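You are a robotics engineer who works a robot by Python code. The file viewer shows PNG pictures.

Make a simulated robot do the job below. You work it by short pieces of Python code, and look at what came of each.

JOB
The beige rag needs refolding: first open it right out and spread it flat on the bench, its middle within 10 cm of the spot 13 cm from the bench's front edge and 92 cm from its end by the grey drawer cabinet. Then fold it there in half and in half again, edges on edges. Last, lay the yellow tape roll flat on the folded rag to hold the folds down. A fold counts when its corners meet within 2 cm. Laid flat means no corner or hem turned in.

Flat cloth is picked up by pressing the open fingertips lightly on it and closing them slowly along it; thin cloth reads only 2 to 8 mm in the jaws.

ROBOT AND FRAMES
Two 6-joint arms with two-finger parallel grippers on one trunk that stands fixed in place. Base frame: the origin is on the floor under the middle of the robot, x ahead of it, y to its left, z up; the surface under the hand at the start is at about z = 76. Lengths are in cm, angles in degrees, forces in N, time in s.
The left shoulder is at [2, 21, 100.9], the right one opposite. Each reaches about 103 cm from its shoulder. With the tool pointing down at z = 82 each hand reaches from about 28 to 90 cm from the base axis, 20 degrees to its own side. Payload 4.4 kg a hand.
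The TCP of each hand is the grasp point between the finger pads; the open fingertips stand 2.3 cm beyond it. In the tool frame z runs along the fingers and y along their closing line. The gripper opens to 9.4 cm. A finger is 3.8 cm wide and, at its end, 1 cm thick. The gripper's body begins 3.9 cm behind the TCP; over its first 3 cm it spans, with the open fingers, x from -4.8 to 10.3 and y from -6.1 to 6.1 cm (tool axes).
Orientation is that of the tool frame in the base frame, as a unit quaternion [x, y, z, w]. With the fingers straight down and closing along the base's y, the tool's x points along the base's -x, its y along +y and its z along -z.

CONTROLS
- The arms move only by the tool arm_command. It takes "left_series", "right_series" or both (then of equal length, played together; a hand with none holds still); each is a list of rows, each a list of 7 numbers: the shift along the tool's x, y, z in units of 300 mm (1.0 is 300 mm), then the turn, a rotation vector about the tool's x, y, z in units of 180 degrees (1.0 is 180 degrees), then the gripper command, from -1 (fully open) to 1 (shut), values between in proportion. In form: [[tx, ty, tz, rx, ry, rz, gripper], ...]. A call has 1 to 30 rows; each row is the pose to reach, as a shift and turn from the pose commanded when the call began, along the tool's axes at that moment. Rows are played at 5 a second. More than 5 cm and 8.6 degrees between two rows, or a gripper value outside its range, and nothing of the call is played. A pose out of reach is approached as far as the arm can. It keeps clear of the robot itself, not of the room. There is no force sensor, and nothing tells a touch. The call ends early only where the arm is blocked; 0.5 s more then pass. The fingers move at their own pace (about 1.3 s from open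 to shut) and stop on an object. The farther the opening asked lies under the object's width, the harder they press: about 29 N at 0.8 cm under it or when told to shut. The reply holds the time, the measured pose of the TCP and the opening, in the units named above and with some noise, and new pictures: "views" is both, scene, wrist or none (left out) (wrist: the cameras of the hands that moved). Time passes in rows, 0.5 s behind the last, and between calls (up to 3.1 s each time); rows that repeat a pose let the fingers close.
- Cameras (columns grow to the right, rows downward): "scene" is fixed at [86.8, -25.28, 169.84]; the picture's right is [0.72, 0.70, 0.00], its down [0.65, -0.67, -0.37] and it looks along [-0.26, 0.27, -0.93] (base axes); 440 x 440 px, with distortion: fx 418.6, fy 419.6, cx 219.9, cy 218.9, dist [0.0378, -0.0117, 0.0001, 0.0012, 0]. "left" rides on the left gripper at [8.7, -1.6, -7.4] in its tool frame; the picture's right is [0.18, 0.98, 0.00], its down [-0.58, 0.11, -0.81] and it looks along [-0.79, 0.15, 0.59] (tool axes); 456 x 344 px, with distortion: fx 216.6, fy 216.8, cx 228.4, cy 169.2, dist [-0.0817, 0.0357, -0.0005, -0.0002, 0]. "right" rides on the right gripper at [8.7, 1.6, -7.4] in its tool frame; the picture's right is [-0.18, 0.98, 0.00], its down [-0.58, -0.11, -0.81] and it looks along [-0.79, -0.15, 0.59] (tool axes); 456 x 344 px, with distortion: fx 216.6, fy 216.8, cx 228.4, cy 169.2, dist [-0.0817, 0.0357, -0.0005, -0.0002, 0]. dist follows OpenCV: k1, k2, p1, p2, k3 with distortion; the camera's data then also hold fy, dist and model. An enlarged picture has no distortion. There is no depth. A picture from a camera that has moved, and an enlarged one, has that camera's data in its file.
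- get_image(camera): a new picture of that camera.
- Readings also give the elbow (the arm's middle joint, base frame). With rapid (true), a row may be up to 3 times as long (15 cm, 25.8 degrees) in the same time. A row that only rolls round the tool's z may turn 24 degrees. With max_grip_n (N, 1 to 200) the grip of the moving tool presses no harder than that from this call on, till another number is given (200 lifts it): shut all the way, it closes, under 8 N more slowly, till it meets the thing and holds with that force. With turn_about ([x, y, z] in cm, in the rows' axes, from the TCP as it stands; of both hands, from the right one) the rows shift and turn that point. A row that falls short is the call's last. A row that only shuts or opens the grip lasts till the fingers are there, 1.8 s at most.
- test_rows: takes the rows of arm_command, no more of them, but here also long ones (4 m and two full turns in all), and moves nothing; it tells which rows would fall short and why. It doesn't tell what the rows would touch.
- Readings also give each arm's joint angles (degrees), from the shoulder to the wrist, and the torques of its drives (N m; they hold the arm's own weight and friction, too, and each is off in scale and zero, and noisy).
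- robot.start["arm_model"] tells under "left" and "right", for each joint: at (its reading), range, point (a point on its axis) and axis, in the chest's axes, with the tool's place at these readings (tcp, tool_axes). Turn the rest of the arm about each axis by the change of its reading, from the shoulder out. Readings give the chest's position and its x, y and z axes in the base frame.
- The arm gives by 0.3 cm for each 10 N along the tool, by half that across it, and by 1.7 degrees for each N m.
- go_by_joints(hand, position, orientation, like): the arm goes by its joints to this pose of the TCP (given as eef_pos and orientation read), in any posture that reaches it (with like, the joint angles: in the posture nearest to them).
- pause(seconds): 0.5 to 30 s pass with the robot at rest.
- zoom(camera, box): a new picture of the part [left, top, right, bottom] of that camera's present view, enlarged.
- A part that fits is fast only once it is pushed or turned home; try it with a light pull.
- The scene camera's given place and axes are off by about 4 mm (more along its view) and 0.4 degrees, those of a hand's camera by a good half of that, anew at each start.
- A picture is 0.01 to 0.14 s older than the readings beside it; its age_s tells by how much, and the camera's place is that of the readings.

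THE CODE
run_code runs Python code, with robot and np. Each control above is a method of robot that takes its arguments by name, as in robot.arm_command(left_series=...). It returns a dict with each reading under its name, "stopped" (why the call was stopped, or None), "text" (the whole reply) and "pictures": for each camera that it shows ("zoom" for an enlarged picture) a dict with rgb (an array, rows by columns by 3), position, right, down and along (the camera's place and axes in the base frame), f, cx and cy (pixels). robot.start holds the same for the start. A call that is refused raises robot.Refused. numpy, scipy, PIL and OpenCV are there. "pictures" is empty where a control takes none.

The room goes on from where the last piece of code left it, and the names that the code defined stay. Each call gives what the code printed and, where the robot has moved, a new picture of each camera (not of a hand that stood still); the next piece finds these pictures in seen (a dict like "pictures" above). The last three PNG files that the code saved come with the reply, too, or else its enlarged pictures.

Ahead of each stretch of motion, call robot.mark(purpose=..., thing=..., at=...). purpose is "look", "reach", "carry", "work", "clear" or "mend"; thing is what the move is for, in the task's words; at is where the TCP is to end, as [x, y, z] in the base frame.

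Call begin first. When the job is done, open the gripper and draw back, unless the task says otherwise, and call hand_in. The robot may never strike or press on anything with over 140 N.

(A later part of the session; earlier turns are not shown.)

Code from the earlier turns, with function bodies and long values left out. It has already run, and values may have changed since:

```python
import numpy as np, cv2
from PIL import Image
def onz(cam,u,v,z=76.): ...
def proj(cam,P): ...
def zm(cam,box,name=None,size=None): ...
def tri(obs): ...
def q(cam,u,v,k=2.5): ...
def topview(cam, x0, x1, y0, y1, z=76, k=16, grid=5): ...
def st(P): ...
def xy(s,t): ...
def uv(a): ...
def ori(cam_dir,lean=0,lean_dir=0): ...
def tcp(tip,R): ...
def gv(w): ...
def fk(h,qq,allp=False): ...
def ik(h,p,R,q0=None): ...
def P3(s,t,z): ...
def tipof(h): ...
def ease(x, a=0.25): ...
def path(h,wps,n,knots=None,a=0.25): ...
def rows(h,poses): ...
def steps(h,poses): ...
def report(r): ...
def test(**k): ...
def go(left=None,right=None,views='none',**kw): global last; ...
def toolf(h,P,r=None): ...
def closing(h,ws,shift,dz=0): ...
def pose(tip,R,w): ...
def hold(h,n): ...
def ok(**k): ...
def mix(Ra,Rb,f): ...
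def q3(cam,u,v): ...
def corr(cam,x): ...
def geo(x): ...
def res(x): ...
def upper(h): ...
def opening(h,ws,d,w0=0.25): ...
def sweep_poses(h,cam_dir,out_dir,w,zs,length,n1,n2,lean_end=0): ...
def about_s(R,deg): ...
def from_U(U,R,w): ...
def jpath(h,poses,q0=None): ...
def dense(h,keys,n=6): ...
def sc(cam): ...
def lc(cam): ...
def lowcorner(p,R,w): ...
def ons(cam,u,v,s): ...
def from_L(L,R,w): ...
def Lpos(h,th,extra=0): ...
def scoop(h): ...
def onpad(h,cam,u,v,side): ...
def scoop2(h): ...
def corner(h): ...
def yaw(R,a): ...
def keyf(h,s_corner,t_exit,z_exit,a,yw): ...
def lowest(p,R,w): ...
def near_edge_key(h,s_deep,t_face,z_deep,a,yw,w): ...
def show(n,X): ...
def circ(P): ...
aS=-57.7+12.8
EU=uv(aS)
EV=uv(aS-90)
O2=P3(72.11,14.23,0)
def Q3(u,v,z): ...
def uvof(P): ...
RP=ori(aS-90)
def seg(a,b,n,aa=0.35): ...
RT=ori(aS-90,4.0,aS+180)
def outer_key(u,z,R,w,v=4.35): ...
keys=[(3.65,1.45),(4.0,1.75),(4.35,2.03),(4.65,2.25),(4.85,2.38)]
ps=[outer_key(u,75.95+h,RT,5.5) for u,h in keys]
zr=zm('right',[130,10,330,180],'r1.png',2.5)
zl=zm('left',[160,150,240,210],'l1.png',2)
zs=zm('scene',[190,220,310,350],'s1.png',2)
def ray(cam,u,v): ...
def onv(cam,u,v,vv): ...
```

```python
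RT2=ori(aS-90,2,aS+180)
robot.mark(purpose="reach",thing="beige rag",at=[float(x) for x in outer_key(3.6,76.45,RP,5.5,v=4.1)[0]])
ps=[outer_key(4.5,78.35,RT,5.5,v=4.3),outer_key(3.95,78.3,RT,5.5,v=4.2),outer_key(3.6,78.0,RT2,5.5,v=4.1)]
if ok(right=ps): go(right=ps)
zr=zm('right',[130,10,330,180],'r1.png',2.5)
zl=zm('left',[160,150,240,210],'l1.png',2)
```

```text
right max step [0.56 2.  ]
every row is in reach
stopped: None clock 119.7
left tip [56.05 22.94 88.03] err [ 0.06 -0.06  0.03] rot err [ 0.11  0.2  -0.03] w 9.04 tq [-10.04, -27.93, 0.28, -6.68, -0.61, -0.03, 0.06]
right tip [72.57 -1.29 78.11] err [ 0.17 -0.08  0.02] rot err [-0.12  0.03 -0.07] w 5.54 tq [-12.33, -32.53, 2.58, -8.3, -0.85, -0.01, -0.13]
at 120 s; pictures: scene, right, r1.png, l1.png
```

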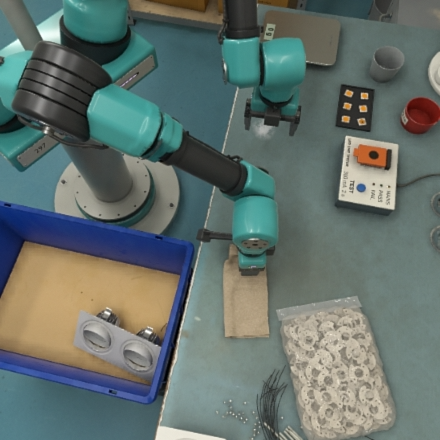

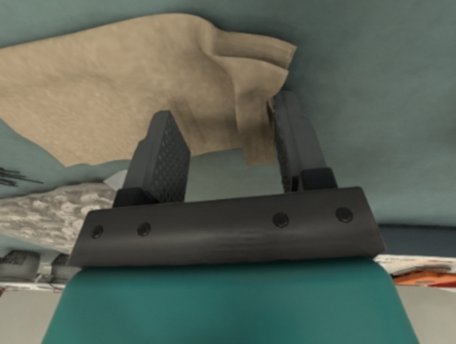

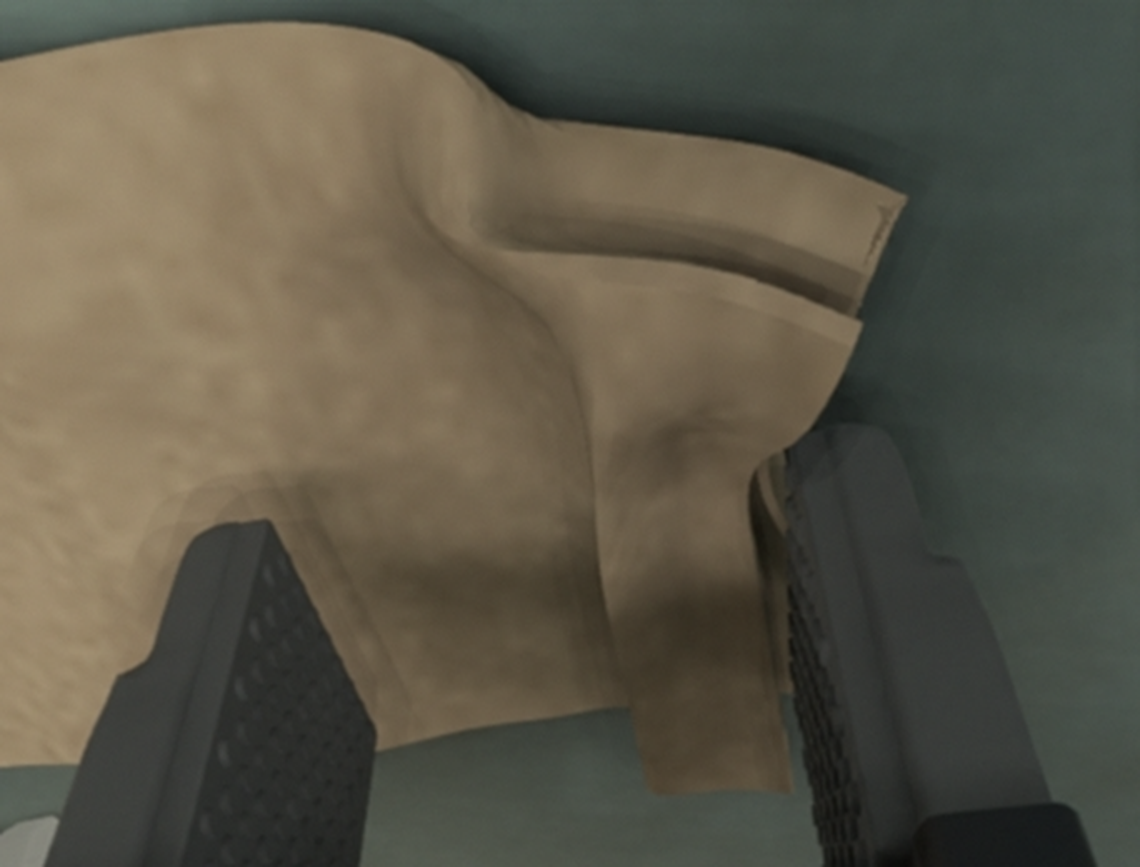

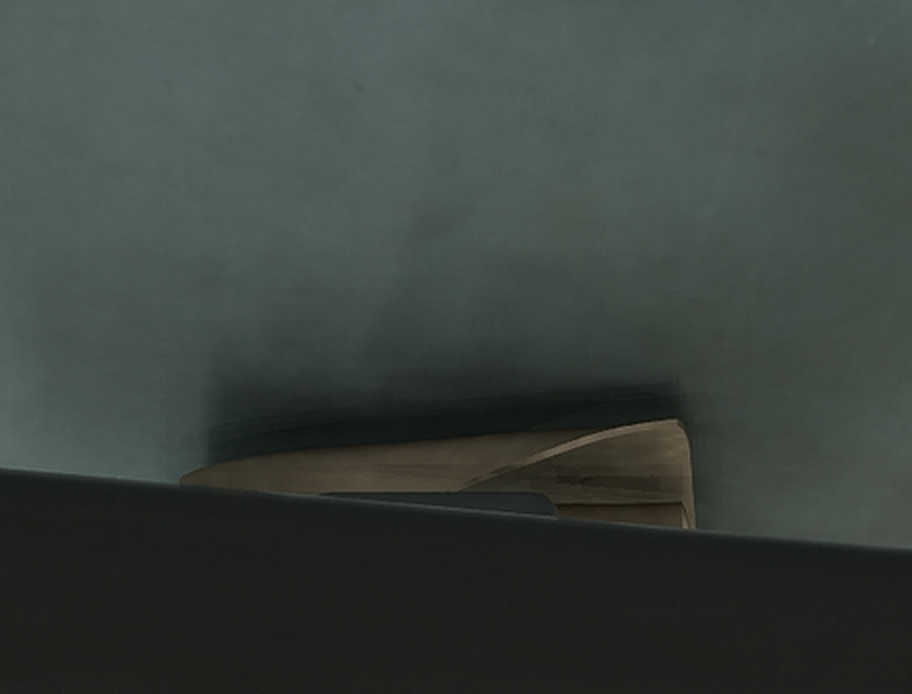

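```python
X,e=tri([q(lc(zl),678,420,k=2),q(zr,790,692)]); print('bottom far corner',np.round(uvof(X),2),X[2],e)
for nm,p,vv in [('bottom corner',(790,692),0.2),('top edge far',(790,790),0.3),('ridge far',(652,793),0.3),('base far',(632,707),0.3),('near bottom',(785,530),5.0),('near bottom2',(775,455),6.3)]:
    print(nm,np.round(onv(*q(zr,*p),vv),2))
def onu(cam,u,v,uu):
    o,d=ray(cam,u,v); t=(uu-(o-O2)@EU)/(d@EU); P=o+t*d; return np.r_[uvof(P),P[2]]
for p in [(678,420),(600,434),(530,460),(460,488),(540,495)]:
    print(p,[np.round(onu(*q(lc(zl),*p,k=2),uu),2) for uu in (2.8,3.3,3.7)])
zl2=zm('left',[185,175,230,200],'l2.png',2.5)
zr2=zm('right',[250,60,320,175],'r2.png',2.5)
```

```text
bottom far corner [ 3.63 -0.06] 76.29182658941622 [0.04, 0.04]
bottom corner [ 3.63  0.2  76.48]
top edge far [ 3.81  0.3  78.43]
ridge far [ 5.78  0.3  78.28]
base far [ 6.07  0.3  76.56]
near bottom [ 3.79  5.   78.46]
near bottom2 [ 3.9   6.3  78.92]
(678, 420) [array([ 2.8 , -0.12, 76.84]), array([ 3.3 , -0.1 , 76.53]), array([ 3.7 , -0.08, 76.28])]
(600, 434) [array([ 2.8 ,  1.13, 77.11]), array([ 3.3 ,  1.17, 76.8 ]), array([ 3.7 ,  1.2 , 76.56])]
(530, 460) [array([ 2.8 ,  2.22, 77.6 ]), array([ 3.3 ,  2.28, 77.3 ]), array([ 3.7 ,  2.32, 77.06])]
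(460, 488) [array([ 2.8 ,  3.3 , 78.12]), array([ 3.3 ,  3.37, 77.83]), array([ 3.7 ,  3.43, 77.59])]
(540, 495) [array([ 2.8 ,  2.03, 78.24]), array([ 3.3 ,  2.08, 77.95]), array([ 3.7 ,  2.12, 77.72])]
at 120 s; pictures: l2.png, r2.png
```

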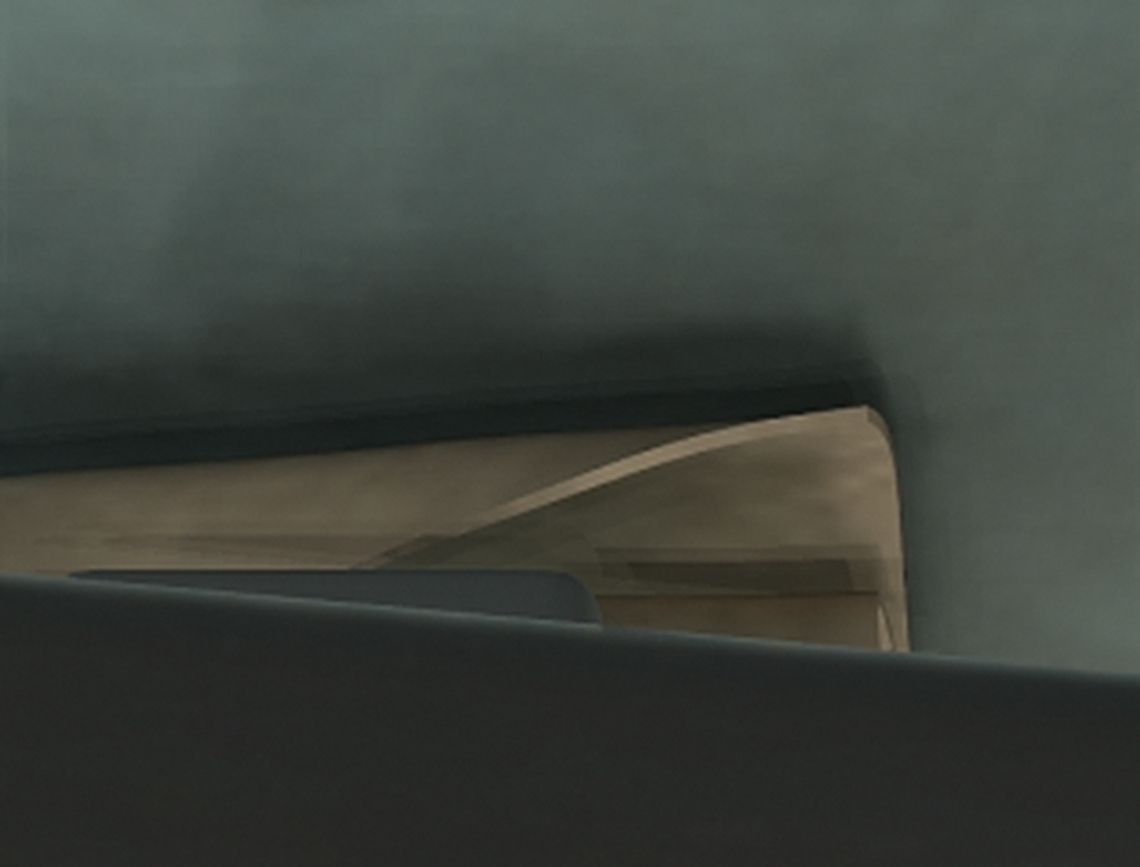

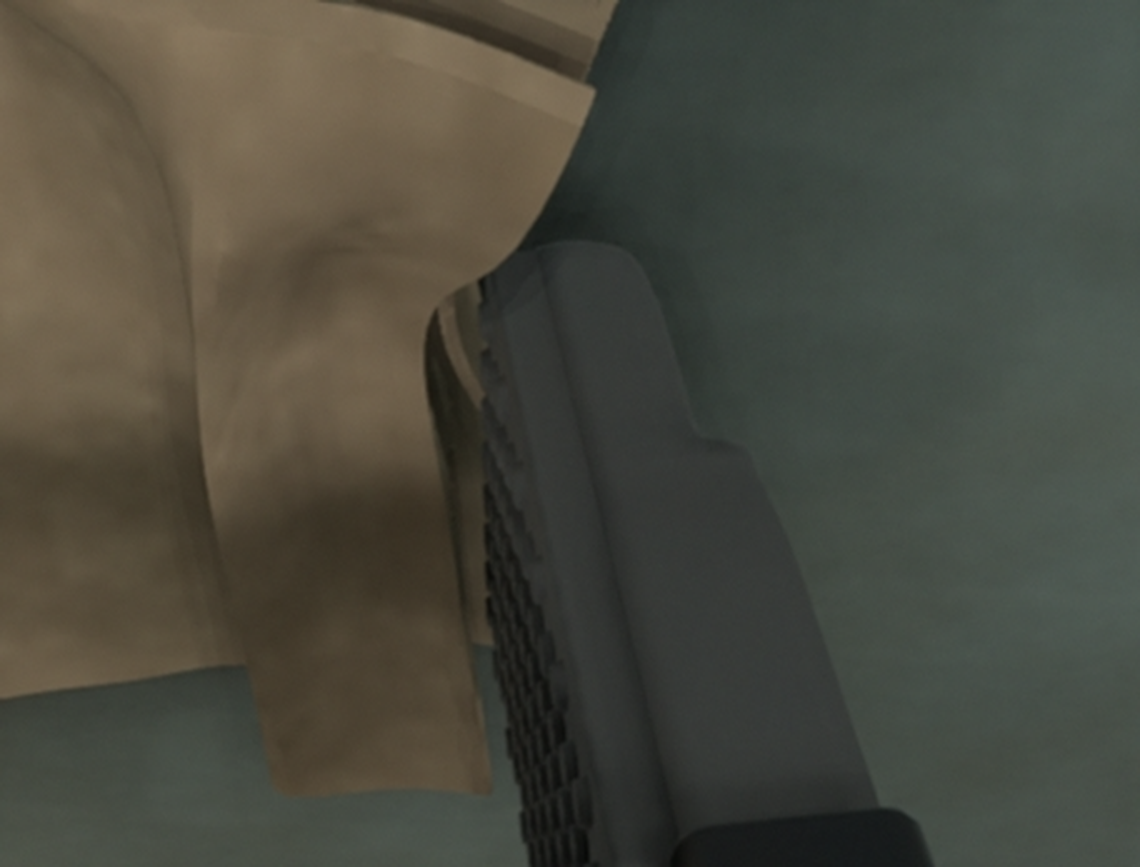

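```python
robot.mark(purpose="reach",thing="beige rag",at=[float(x) for x in outer_key(2.0,76.05,RT,5.5,v=4.35)[0]])
ps=[outer_key(3.1,77.95,RT2,5.5,v=4.15),outer_key(2.4,77.8,RT2,5.5,v=4.2),outer_key(1.95,77.3,RT,5.5,v=4.3),outer_key(1.85,76.6,RT,5.5,v=4.35),outer_key(1.95,76.08,RT,5.5,v=4.35)]
if ok(right=ps): go(right=ps)
zr=zm('right',[130,10,330,180],'r1.png',2.5)
zl=zm('left',[160,150,240,210],'l1.png',2)
```

```text
right max step [0.72 2.  ]
every row is in reach
stopped: None clock 121.0
left tip [56.05 22.94 88.03] err [ 0.06 -0.06  0.03] rot err [ 0.11  0.2  -0.03] w 9.04 tq [-10.08, -27.41, 0.29, -6.65, -0.59, -0.02, 0.08]
right tip [71.14 -0.3  76.28] err [ 0.1  -0.08  0.  ] rot err [ 0.11  0.09 -0.03] w 5.54 tq [-11.52, -31.8, 2.42, -7.82, -0.6, 0.09, -0.22]
at 121 s; pictures: scene, right, r1.png, l1.png
```

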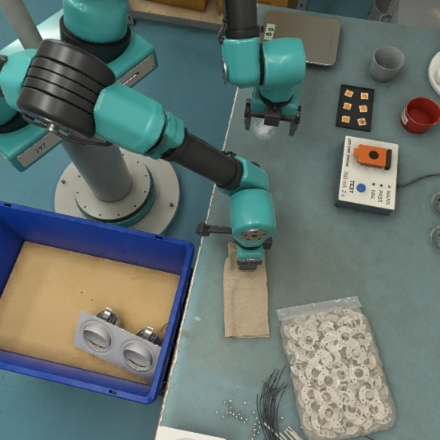

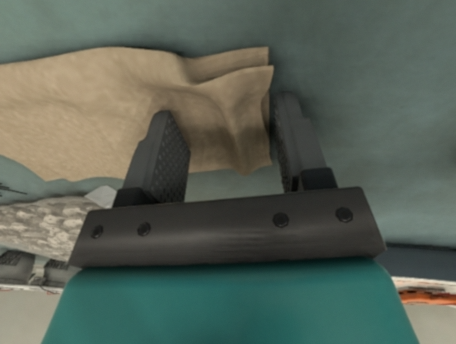

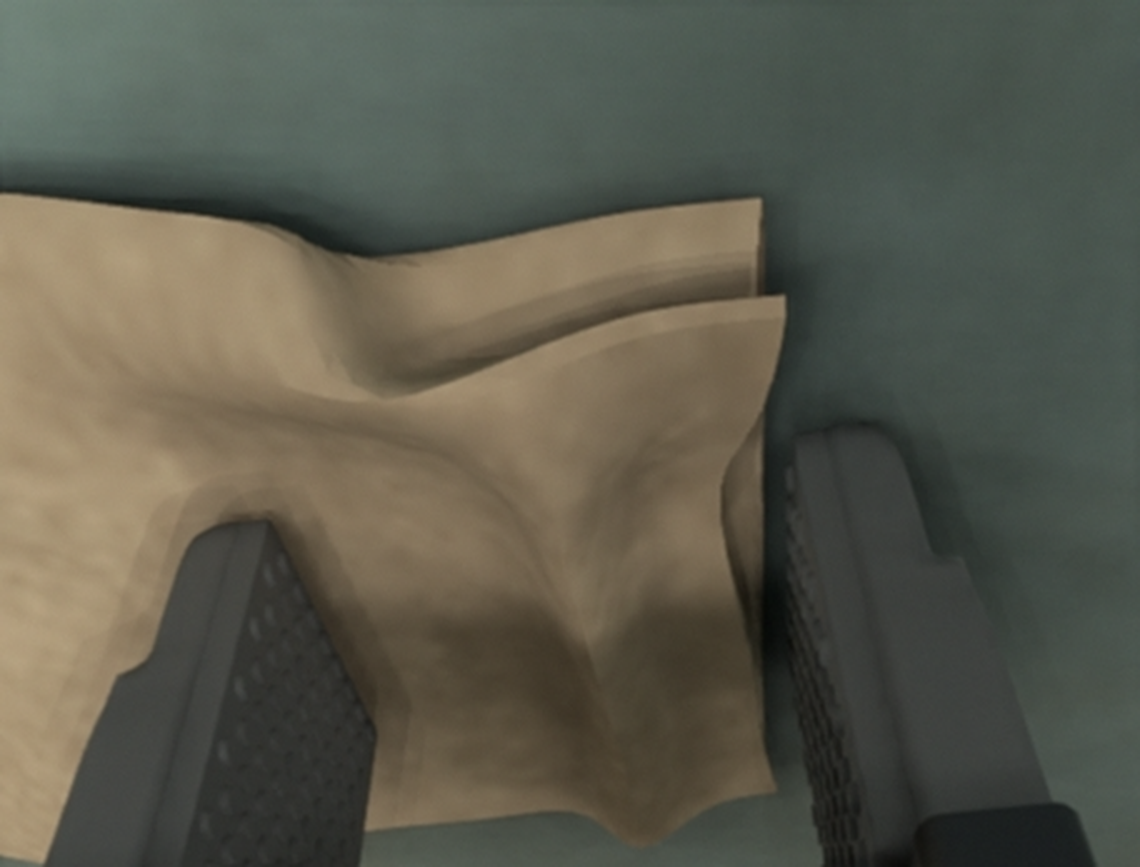

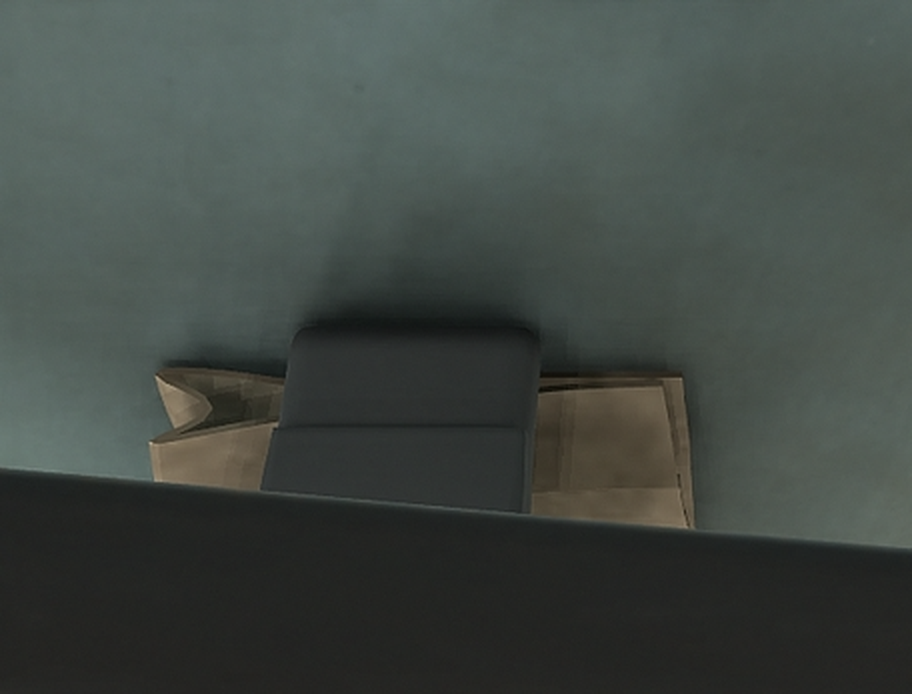

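```python
def RS(a): return ori(aS-90,a,aS+180)
keys=[(2.2,-0.02,4),(2.6,-0.02,4),(2.85,0.0,4),(3.1,0.18,4),(3.4,0.46,5),(3.72,0.78,6.5),(4.05,1.1,8.5),(4.42,1.42,11),(4.85,1.74,13.5),(5.3,2.0,16),(5.75,2.18,18),(6.1,2.22,19)]
ps=[outer_key(u,75.95+h,RS(a),5.5) for u,h,a in keys]
print([round(lowest(*p),2) for p in ps])
robot.mark(purpose="work",thing="beige rag",at=[float(x) for x in ps[-1][0]])
if ok(right=ps,left=hold('left',len(ps))): go(right=ps)
zr=zm('right',[130,10,330,180],'r1.png',2.5)
zl=zm('left',[160,150,240,210],'l1.png',2)
zs=zm('scene',[190,220,310,350],'s1.png',2)
```

```text
[np.float64(75.87), np.float64(75.87), np.float64(75.89), np.float64(76.07), np.float64(76.33), np.float64(76.63), np.float64(76.92), np.float64(77.2), np.float64(77.48), np.float64(77.7), np.float64(77.85), np.float64(77.88)]
right max step [0.52 2.5 ]
left max step [0. 0.]
every row is in reach
stopped: None clock 123.8
left tip [56.05 22.93 88.03] err [ 0.06 -0.07  0.03] rot err [ 0.11  0.2  -0.03] w 9.04 tq [-10.41, -27.48, 0.44, -6.81, -0.59, -0.06, 0.09]
right tip [73.97 -3.01 79.19] err [0.09 0.04 0.12] rot err [-0.12  0.12  0.05] w 5.51 tq [-11.75, -31.44, 2.95, -7.66, -0.79, 0.2, -0.16]
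at 124 s; pictures: scene, right, r1.png, l1.png, s1.png
```

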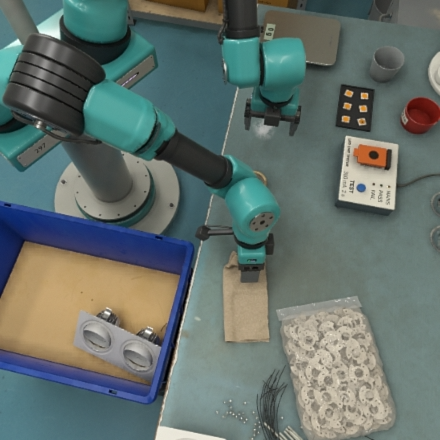

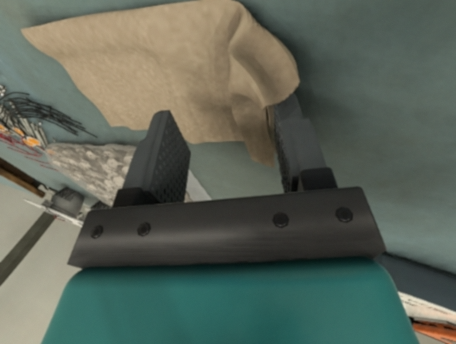

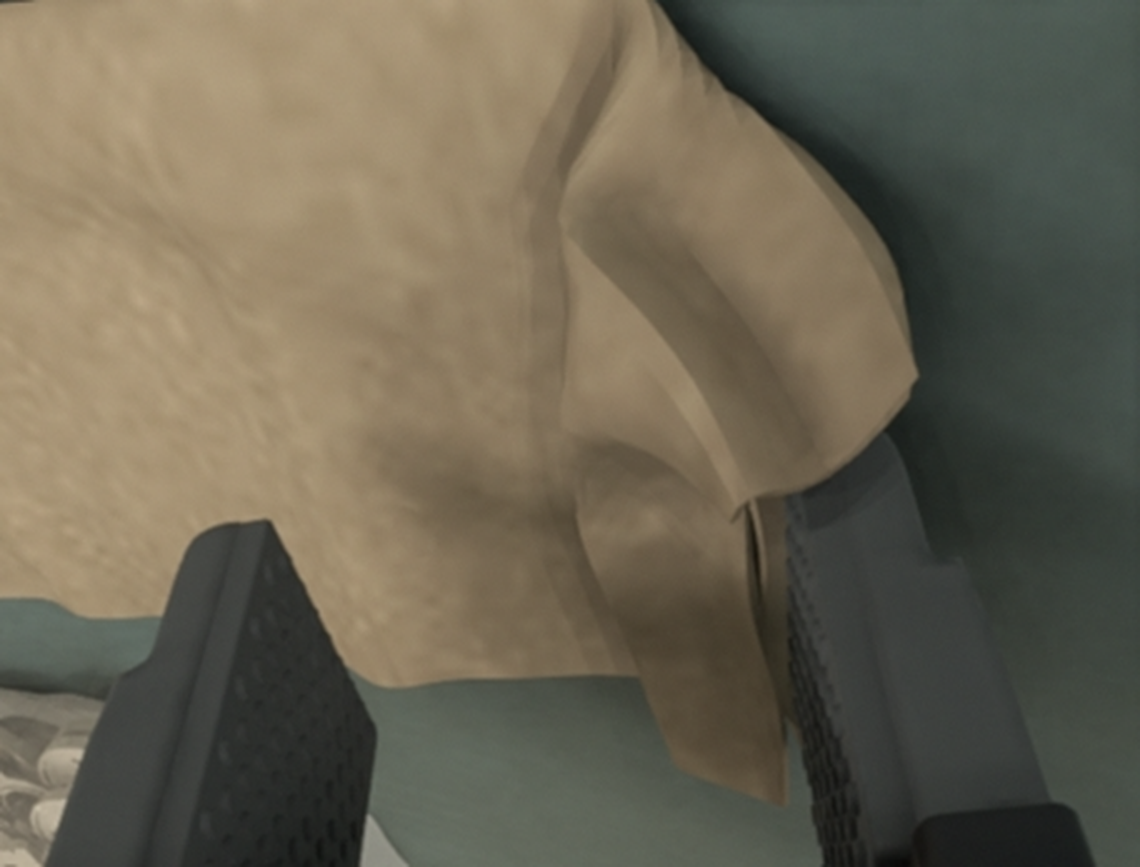

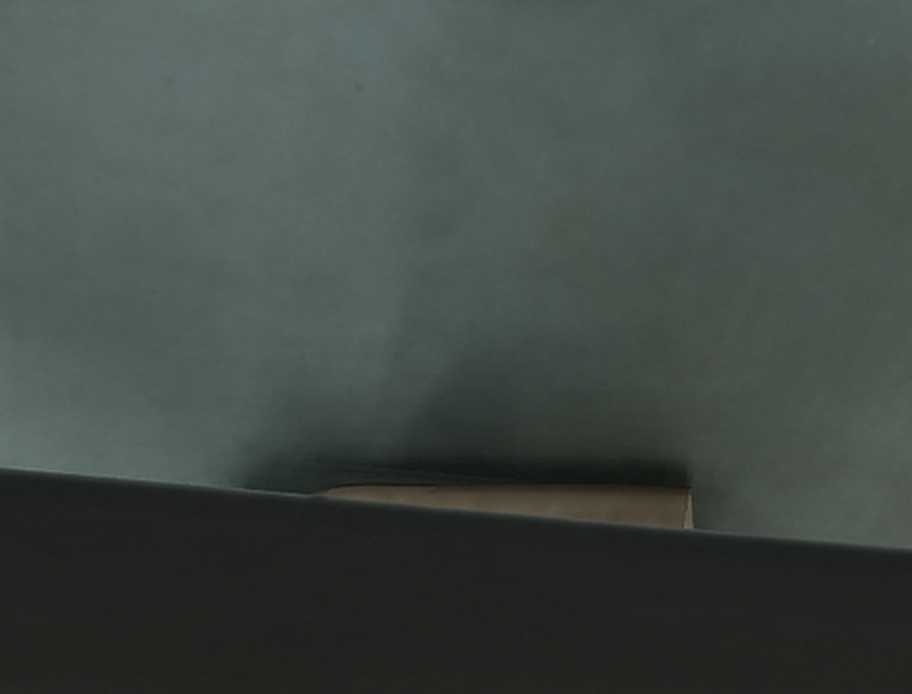

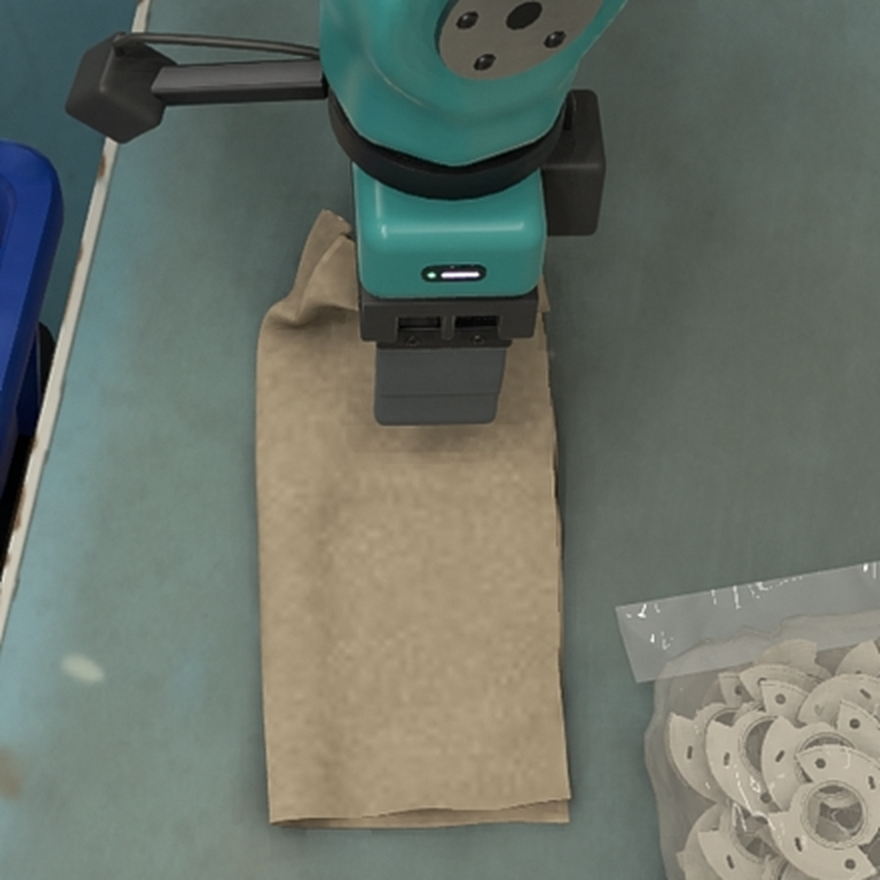

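```python
keys=[(6.2,2.05,19),(6.3,1.75,19),(6.38,1.4,19),(6.43,1.1,19),(6.45,0.9,19)]
ps=[outer_key(u,75.95+h,RS(a),5.5) for u,h,a in keys]
robot.mark(purpose="reach",thing="beige rag",at=[float(x) for x in ps[-1][0]])
if ok(right=ps): go(right=ps)
zr=zm('right',[130,10,330,180],'r1.png',2.5)
zr2=zm('right',[220,50,320,180],'r2.png',2.5)
zl=zm('left',[160,150,240,210],'l1.png',2)
```

```text
right max step [0.36 0.  ]
every row is in reach
stopped: None clock 125.1
left tip [56.05 22.93 88.03] err [ 0.06 -0.07  0.03] rot err [ 0.11  0.2  -0.03] w 9.04 tq [-9.98, -27.5, 0.1, -6.59, -0.55, -0.11, 0.11]
right tip [74.08 -3.32 77.79] err [-0.05 -0.02  0.04] rot err [-0.12  0.12  0.05] w 5.5 tq [-11.65, -31.72, 2.23, -7.58, -0.75, 0.19, -0.17]
at 125 s; pictures: scene, right, r1.png, r2.png, l1.png
```

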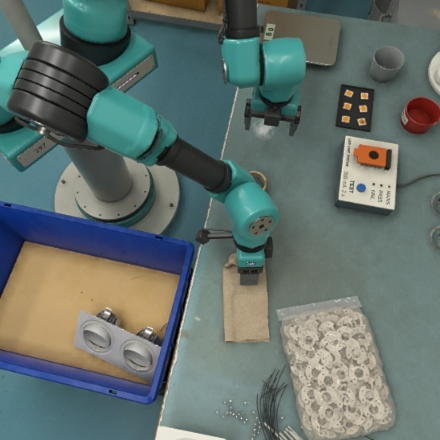

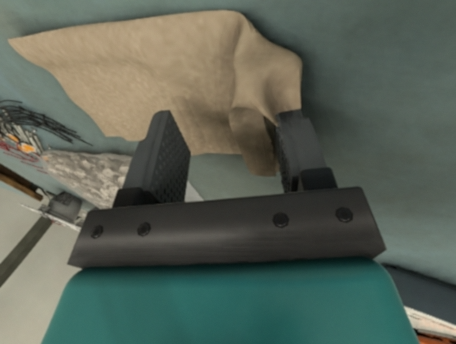

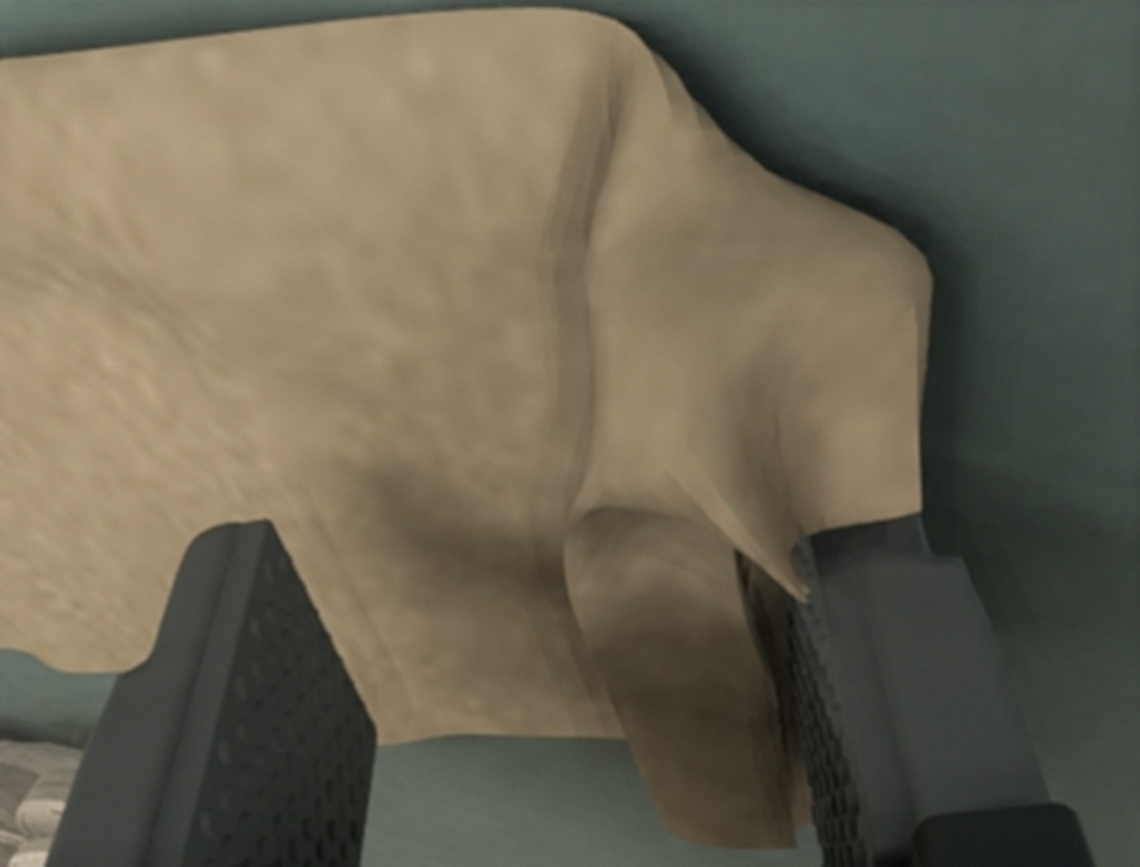

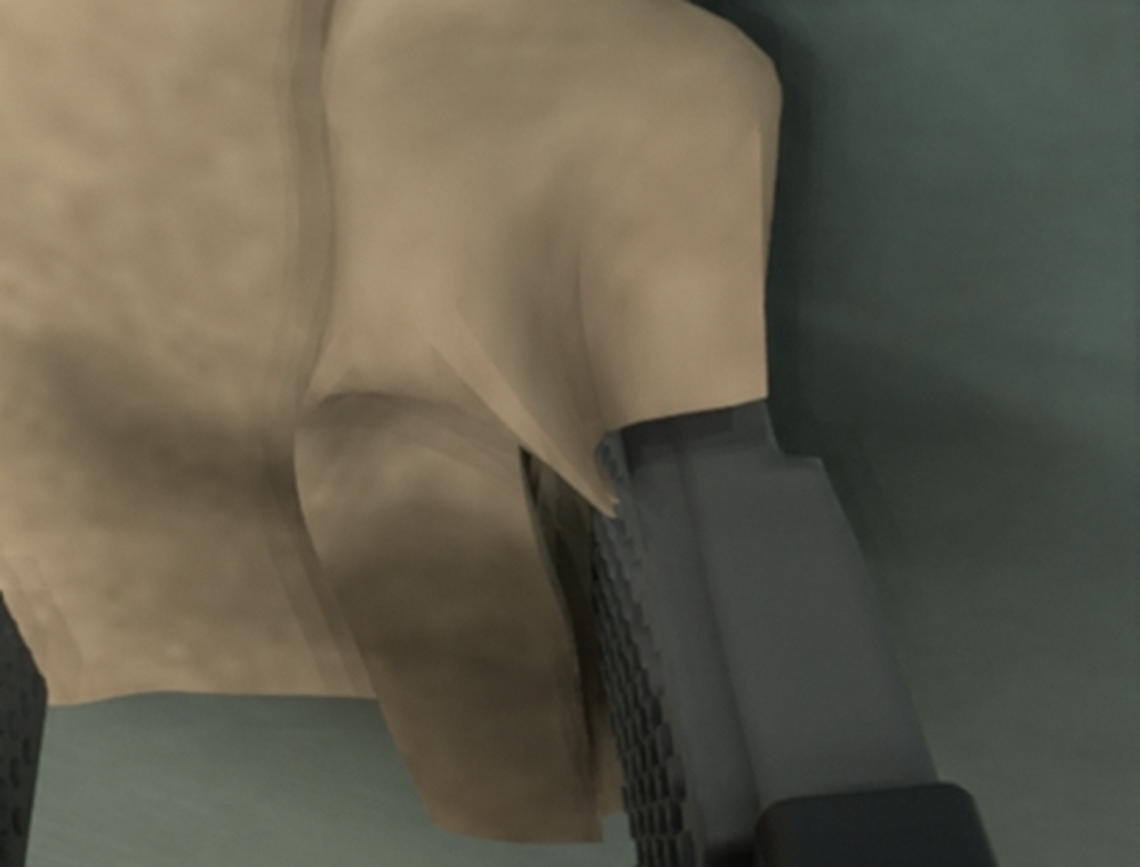

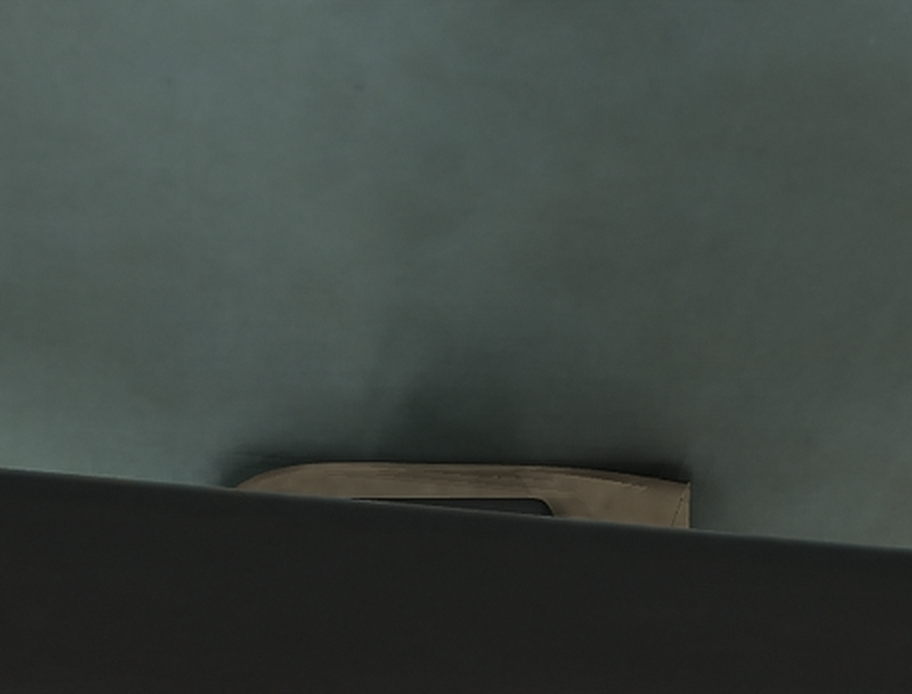

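```python
zr2=zm('right',[250,100,310,185],'r2.png',2.5)
im=np.asarray(zr2['rgb']).astype(float); im=np.clip((im/255)**0.6*255*1.3,0,255).astype(np.uint8); Image.fromarray(im).resize((im.shape[1]*5//2,im.shape[0]*5//2),Image.LANCZOS).save('r2.png')
zl2=zm('left',[180,175,230,200],'l2.png',2.5)
im=np.asarray(zl2['rgb']).astype(float); im=np.clip((im/255)**0.6*255*1.3,0,255).astype(np.uint8); Image.fromarray(im).resize((im.shape[1]*5//2,im.shape[0]*5//2),Image.LANCZOS).save('l2.png')
zs=zm('scene',[215,235,285,305],'s1.png',2.5)
for nm,p,vv in [('top edge far',(795,845),0.2),('ridge far',(675,838),0.2),('base far',(625,738),0.2),('bottom corner?',(810,822),0.1),('bottom b',(795,826),0.1)]:
    print(nm,np.round(onv(*q(zr,*p),vv),2))
```

```text
top edge far [ 6.09  0.2  77.96]
ridge far [ 7.8   0.2  78.19]
base far [ 9.09  0.2  76.49]
bottom corner? [ 5.97  0.1  77.45]
bottom b [ 6.17  0.1  77.57]
at 125 s; pictures: r2.png, l2.png, s1.png
```

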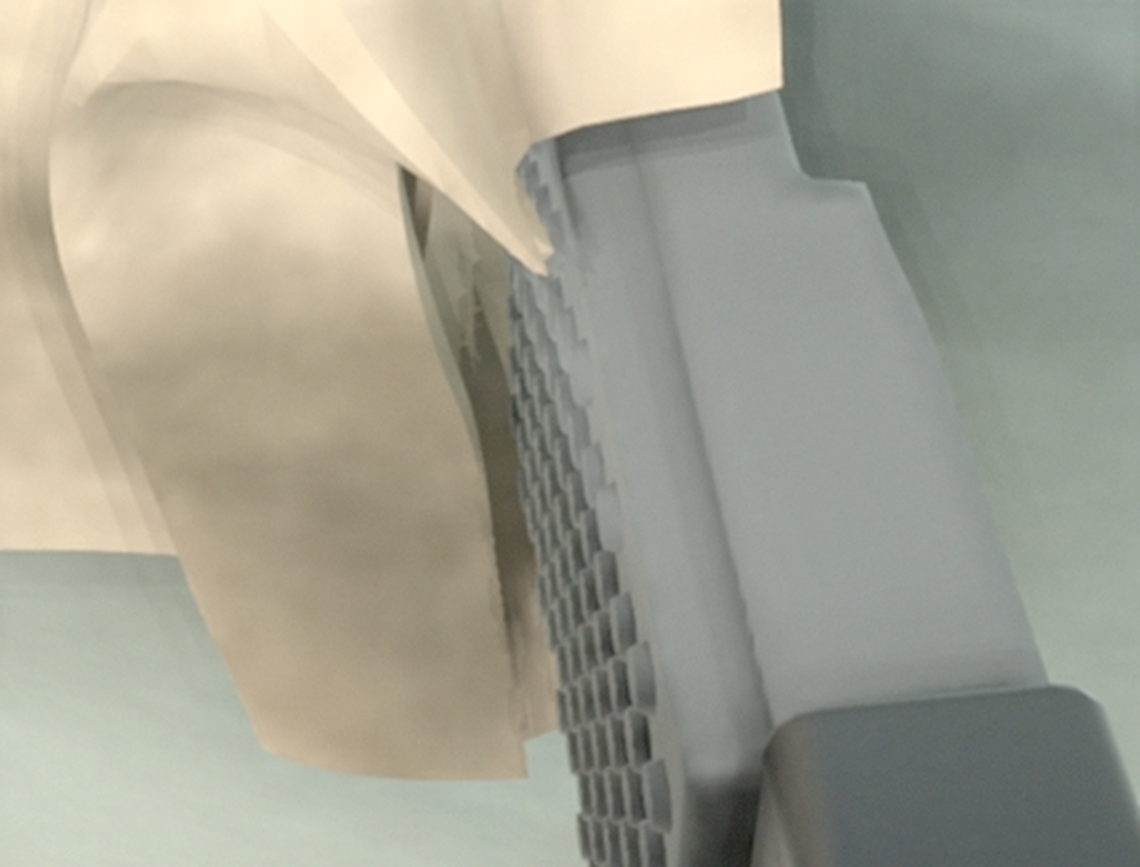

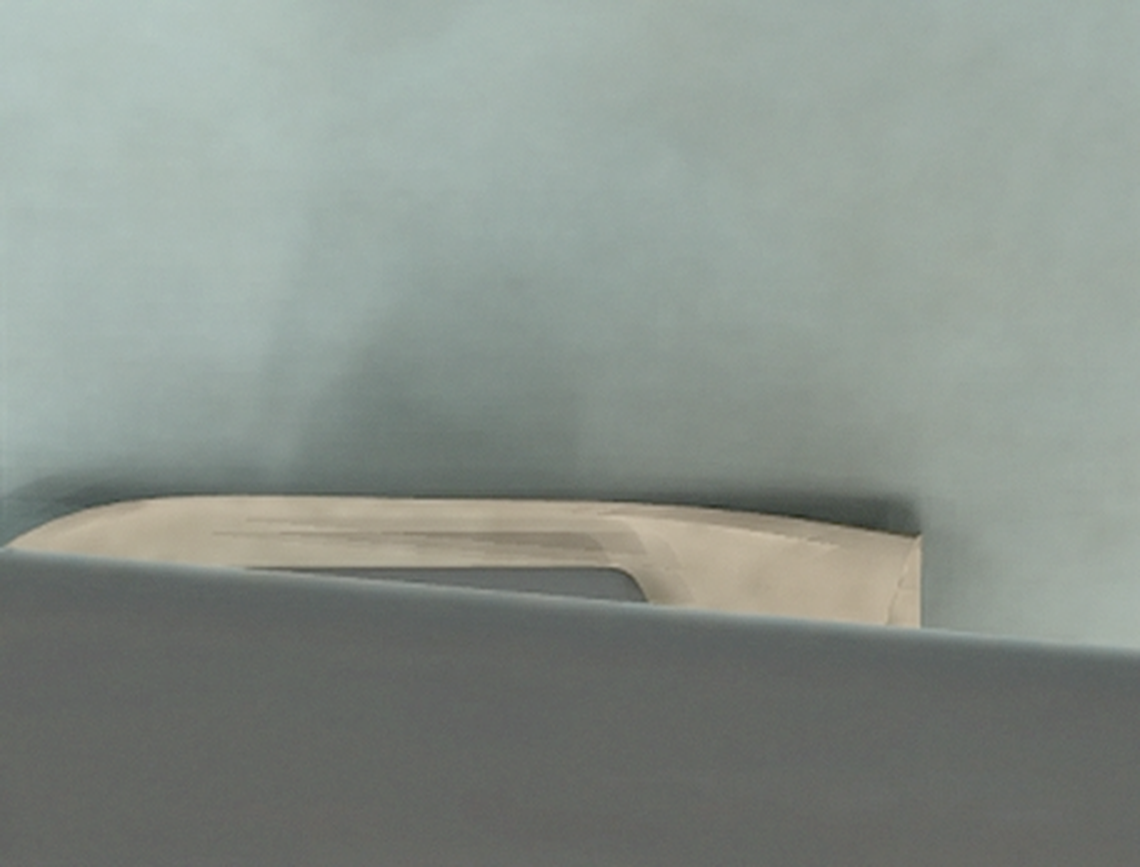

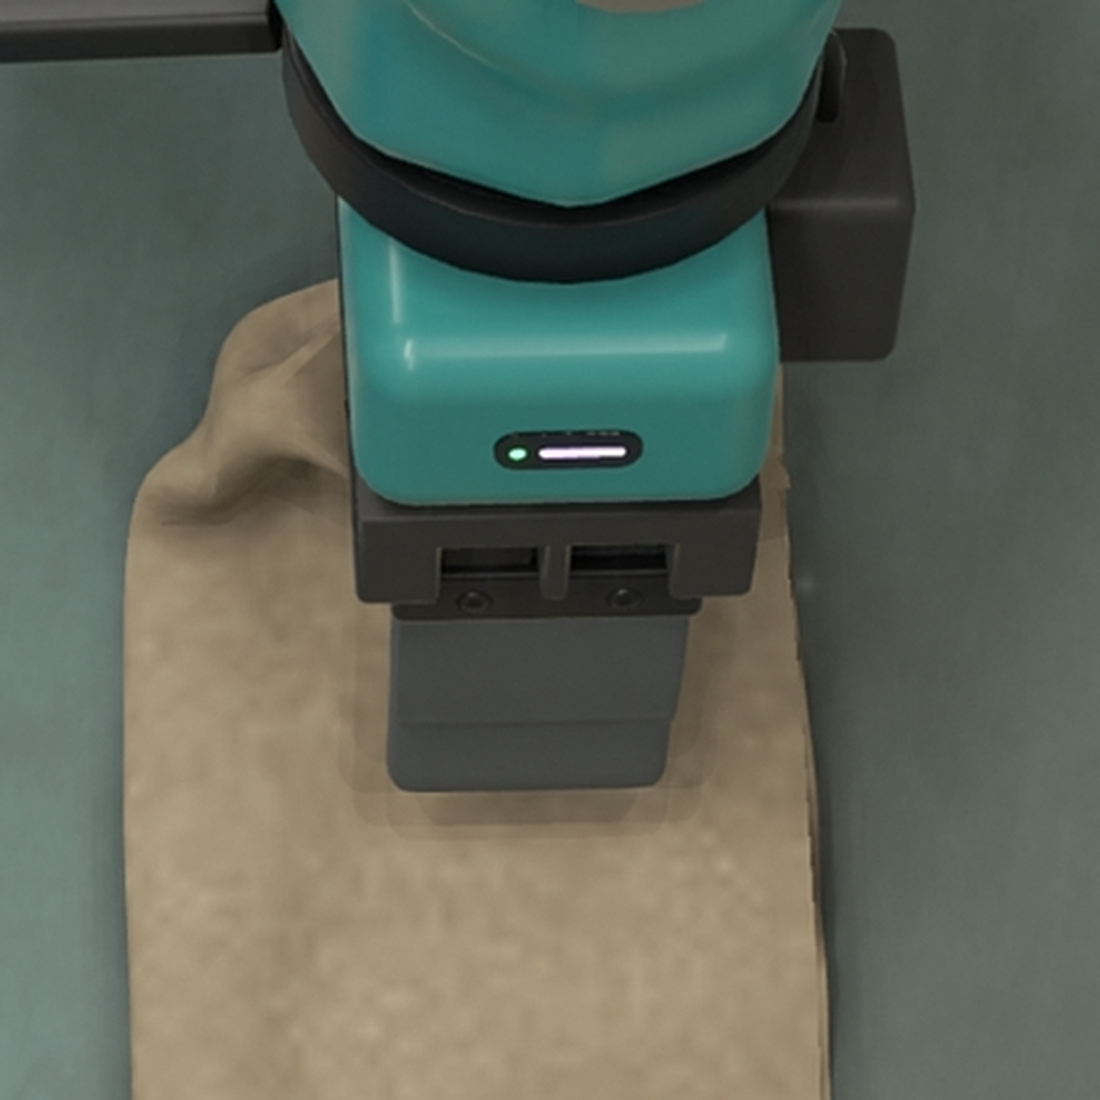

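```python
keys=[(6.45,1.05,19,5.5),(6.45,1.3,19,5.0),(6.45,1.58,19,4.4),(6.45,1.82,19,3.8),(6.45,2.0,19,3.2),(6.45,2.05,19,2.8)]
ps=[outer_key(u,75.95+h,RS(a),w) for u,h,a,w in keys]
robot.mark(purpose="reach",thing="beige rag",at=[float(x) for x in ps[-1][0]])
if ok(right=ps): go(right=ps)
def enh(p,name,k=2.5,g=0.7):
    im=np.asarray(p['rgb']).astype(float); im=np.clip((im/255)**g*255*1.2,0,255).astype(np.uint8); Image.fromarray(im).resize((int(im.shape[1]*k),int(im.shape[0]*k)),Image.LANCZOS).save(name)
zr=zm('right',[130,10,330,180],'r1.png',2.5)
zr2=zm('right',[205,85,295,185]); enh(zr2,'r2.png')
zl=zm('left',[160,150,240,210],'l1.png',2)
```

```text
right max step [0.34 0.  ]
every row is in reach
stopped: None clock 126.6
left tip [56.05 22.93 88.03] err [ 0.06 -0.07  0.03] rot err [ 0.11  0.2  -0.03] w 9.04 tq [-10.46, -27.22, 0.05, -6.53, -0.58, -0.01, 0.08]
right tip [73.29 -2.62 78.46] err [ 0.06 -0.23  0.01] rot err [0.03 0.06 0.07] w 2.78 tq [-11.91, -30.92, 2.08, -7.9, -0.77, 0.18, -0.17]
at 127 s; pictures: scene, right, r1.png, r2.png, l1.png
```

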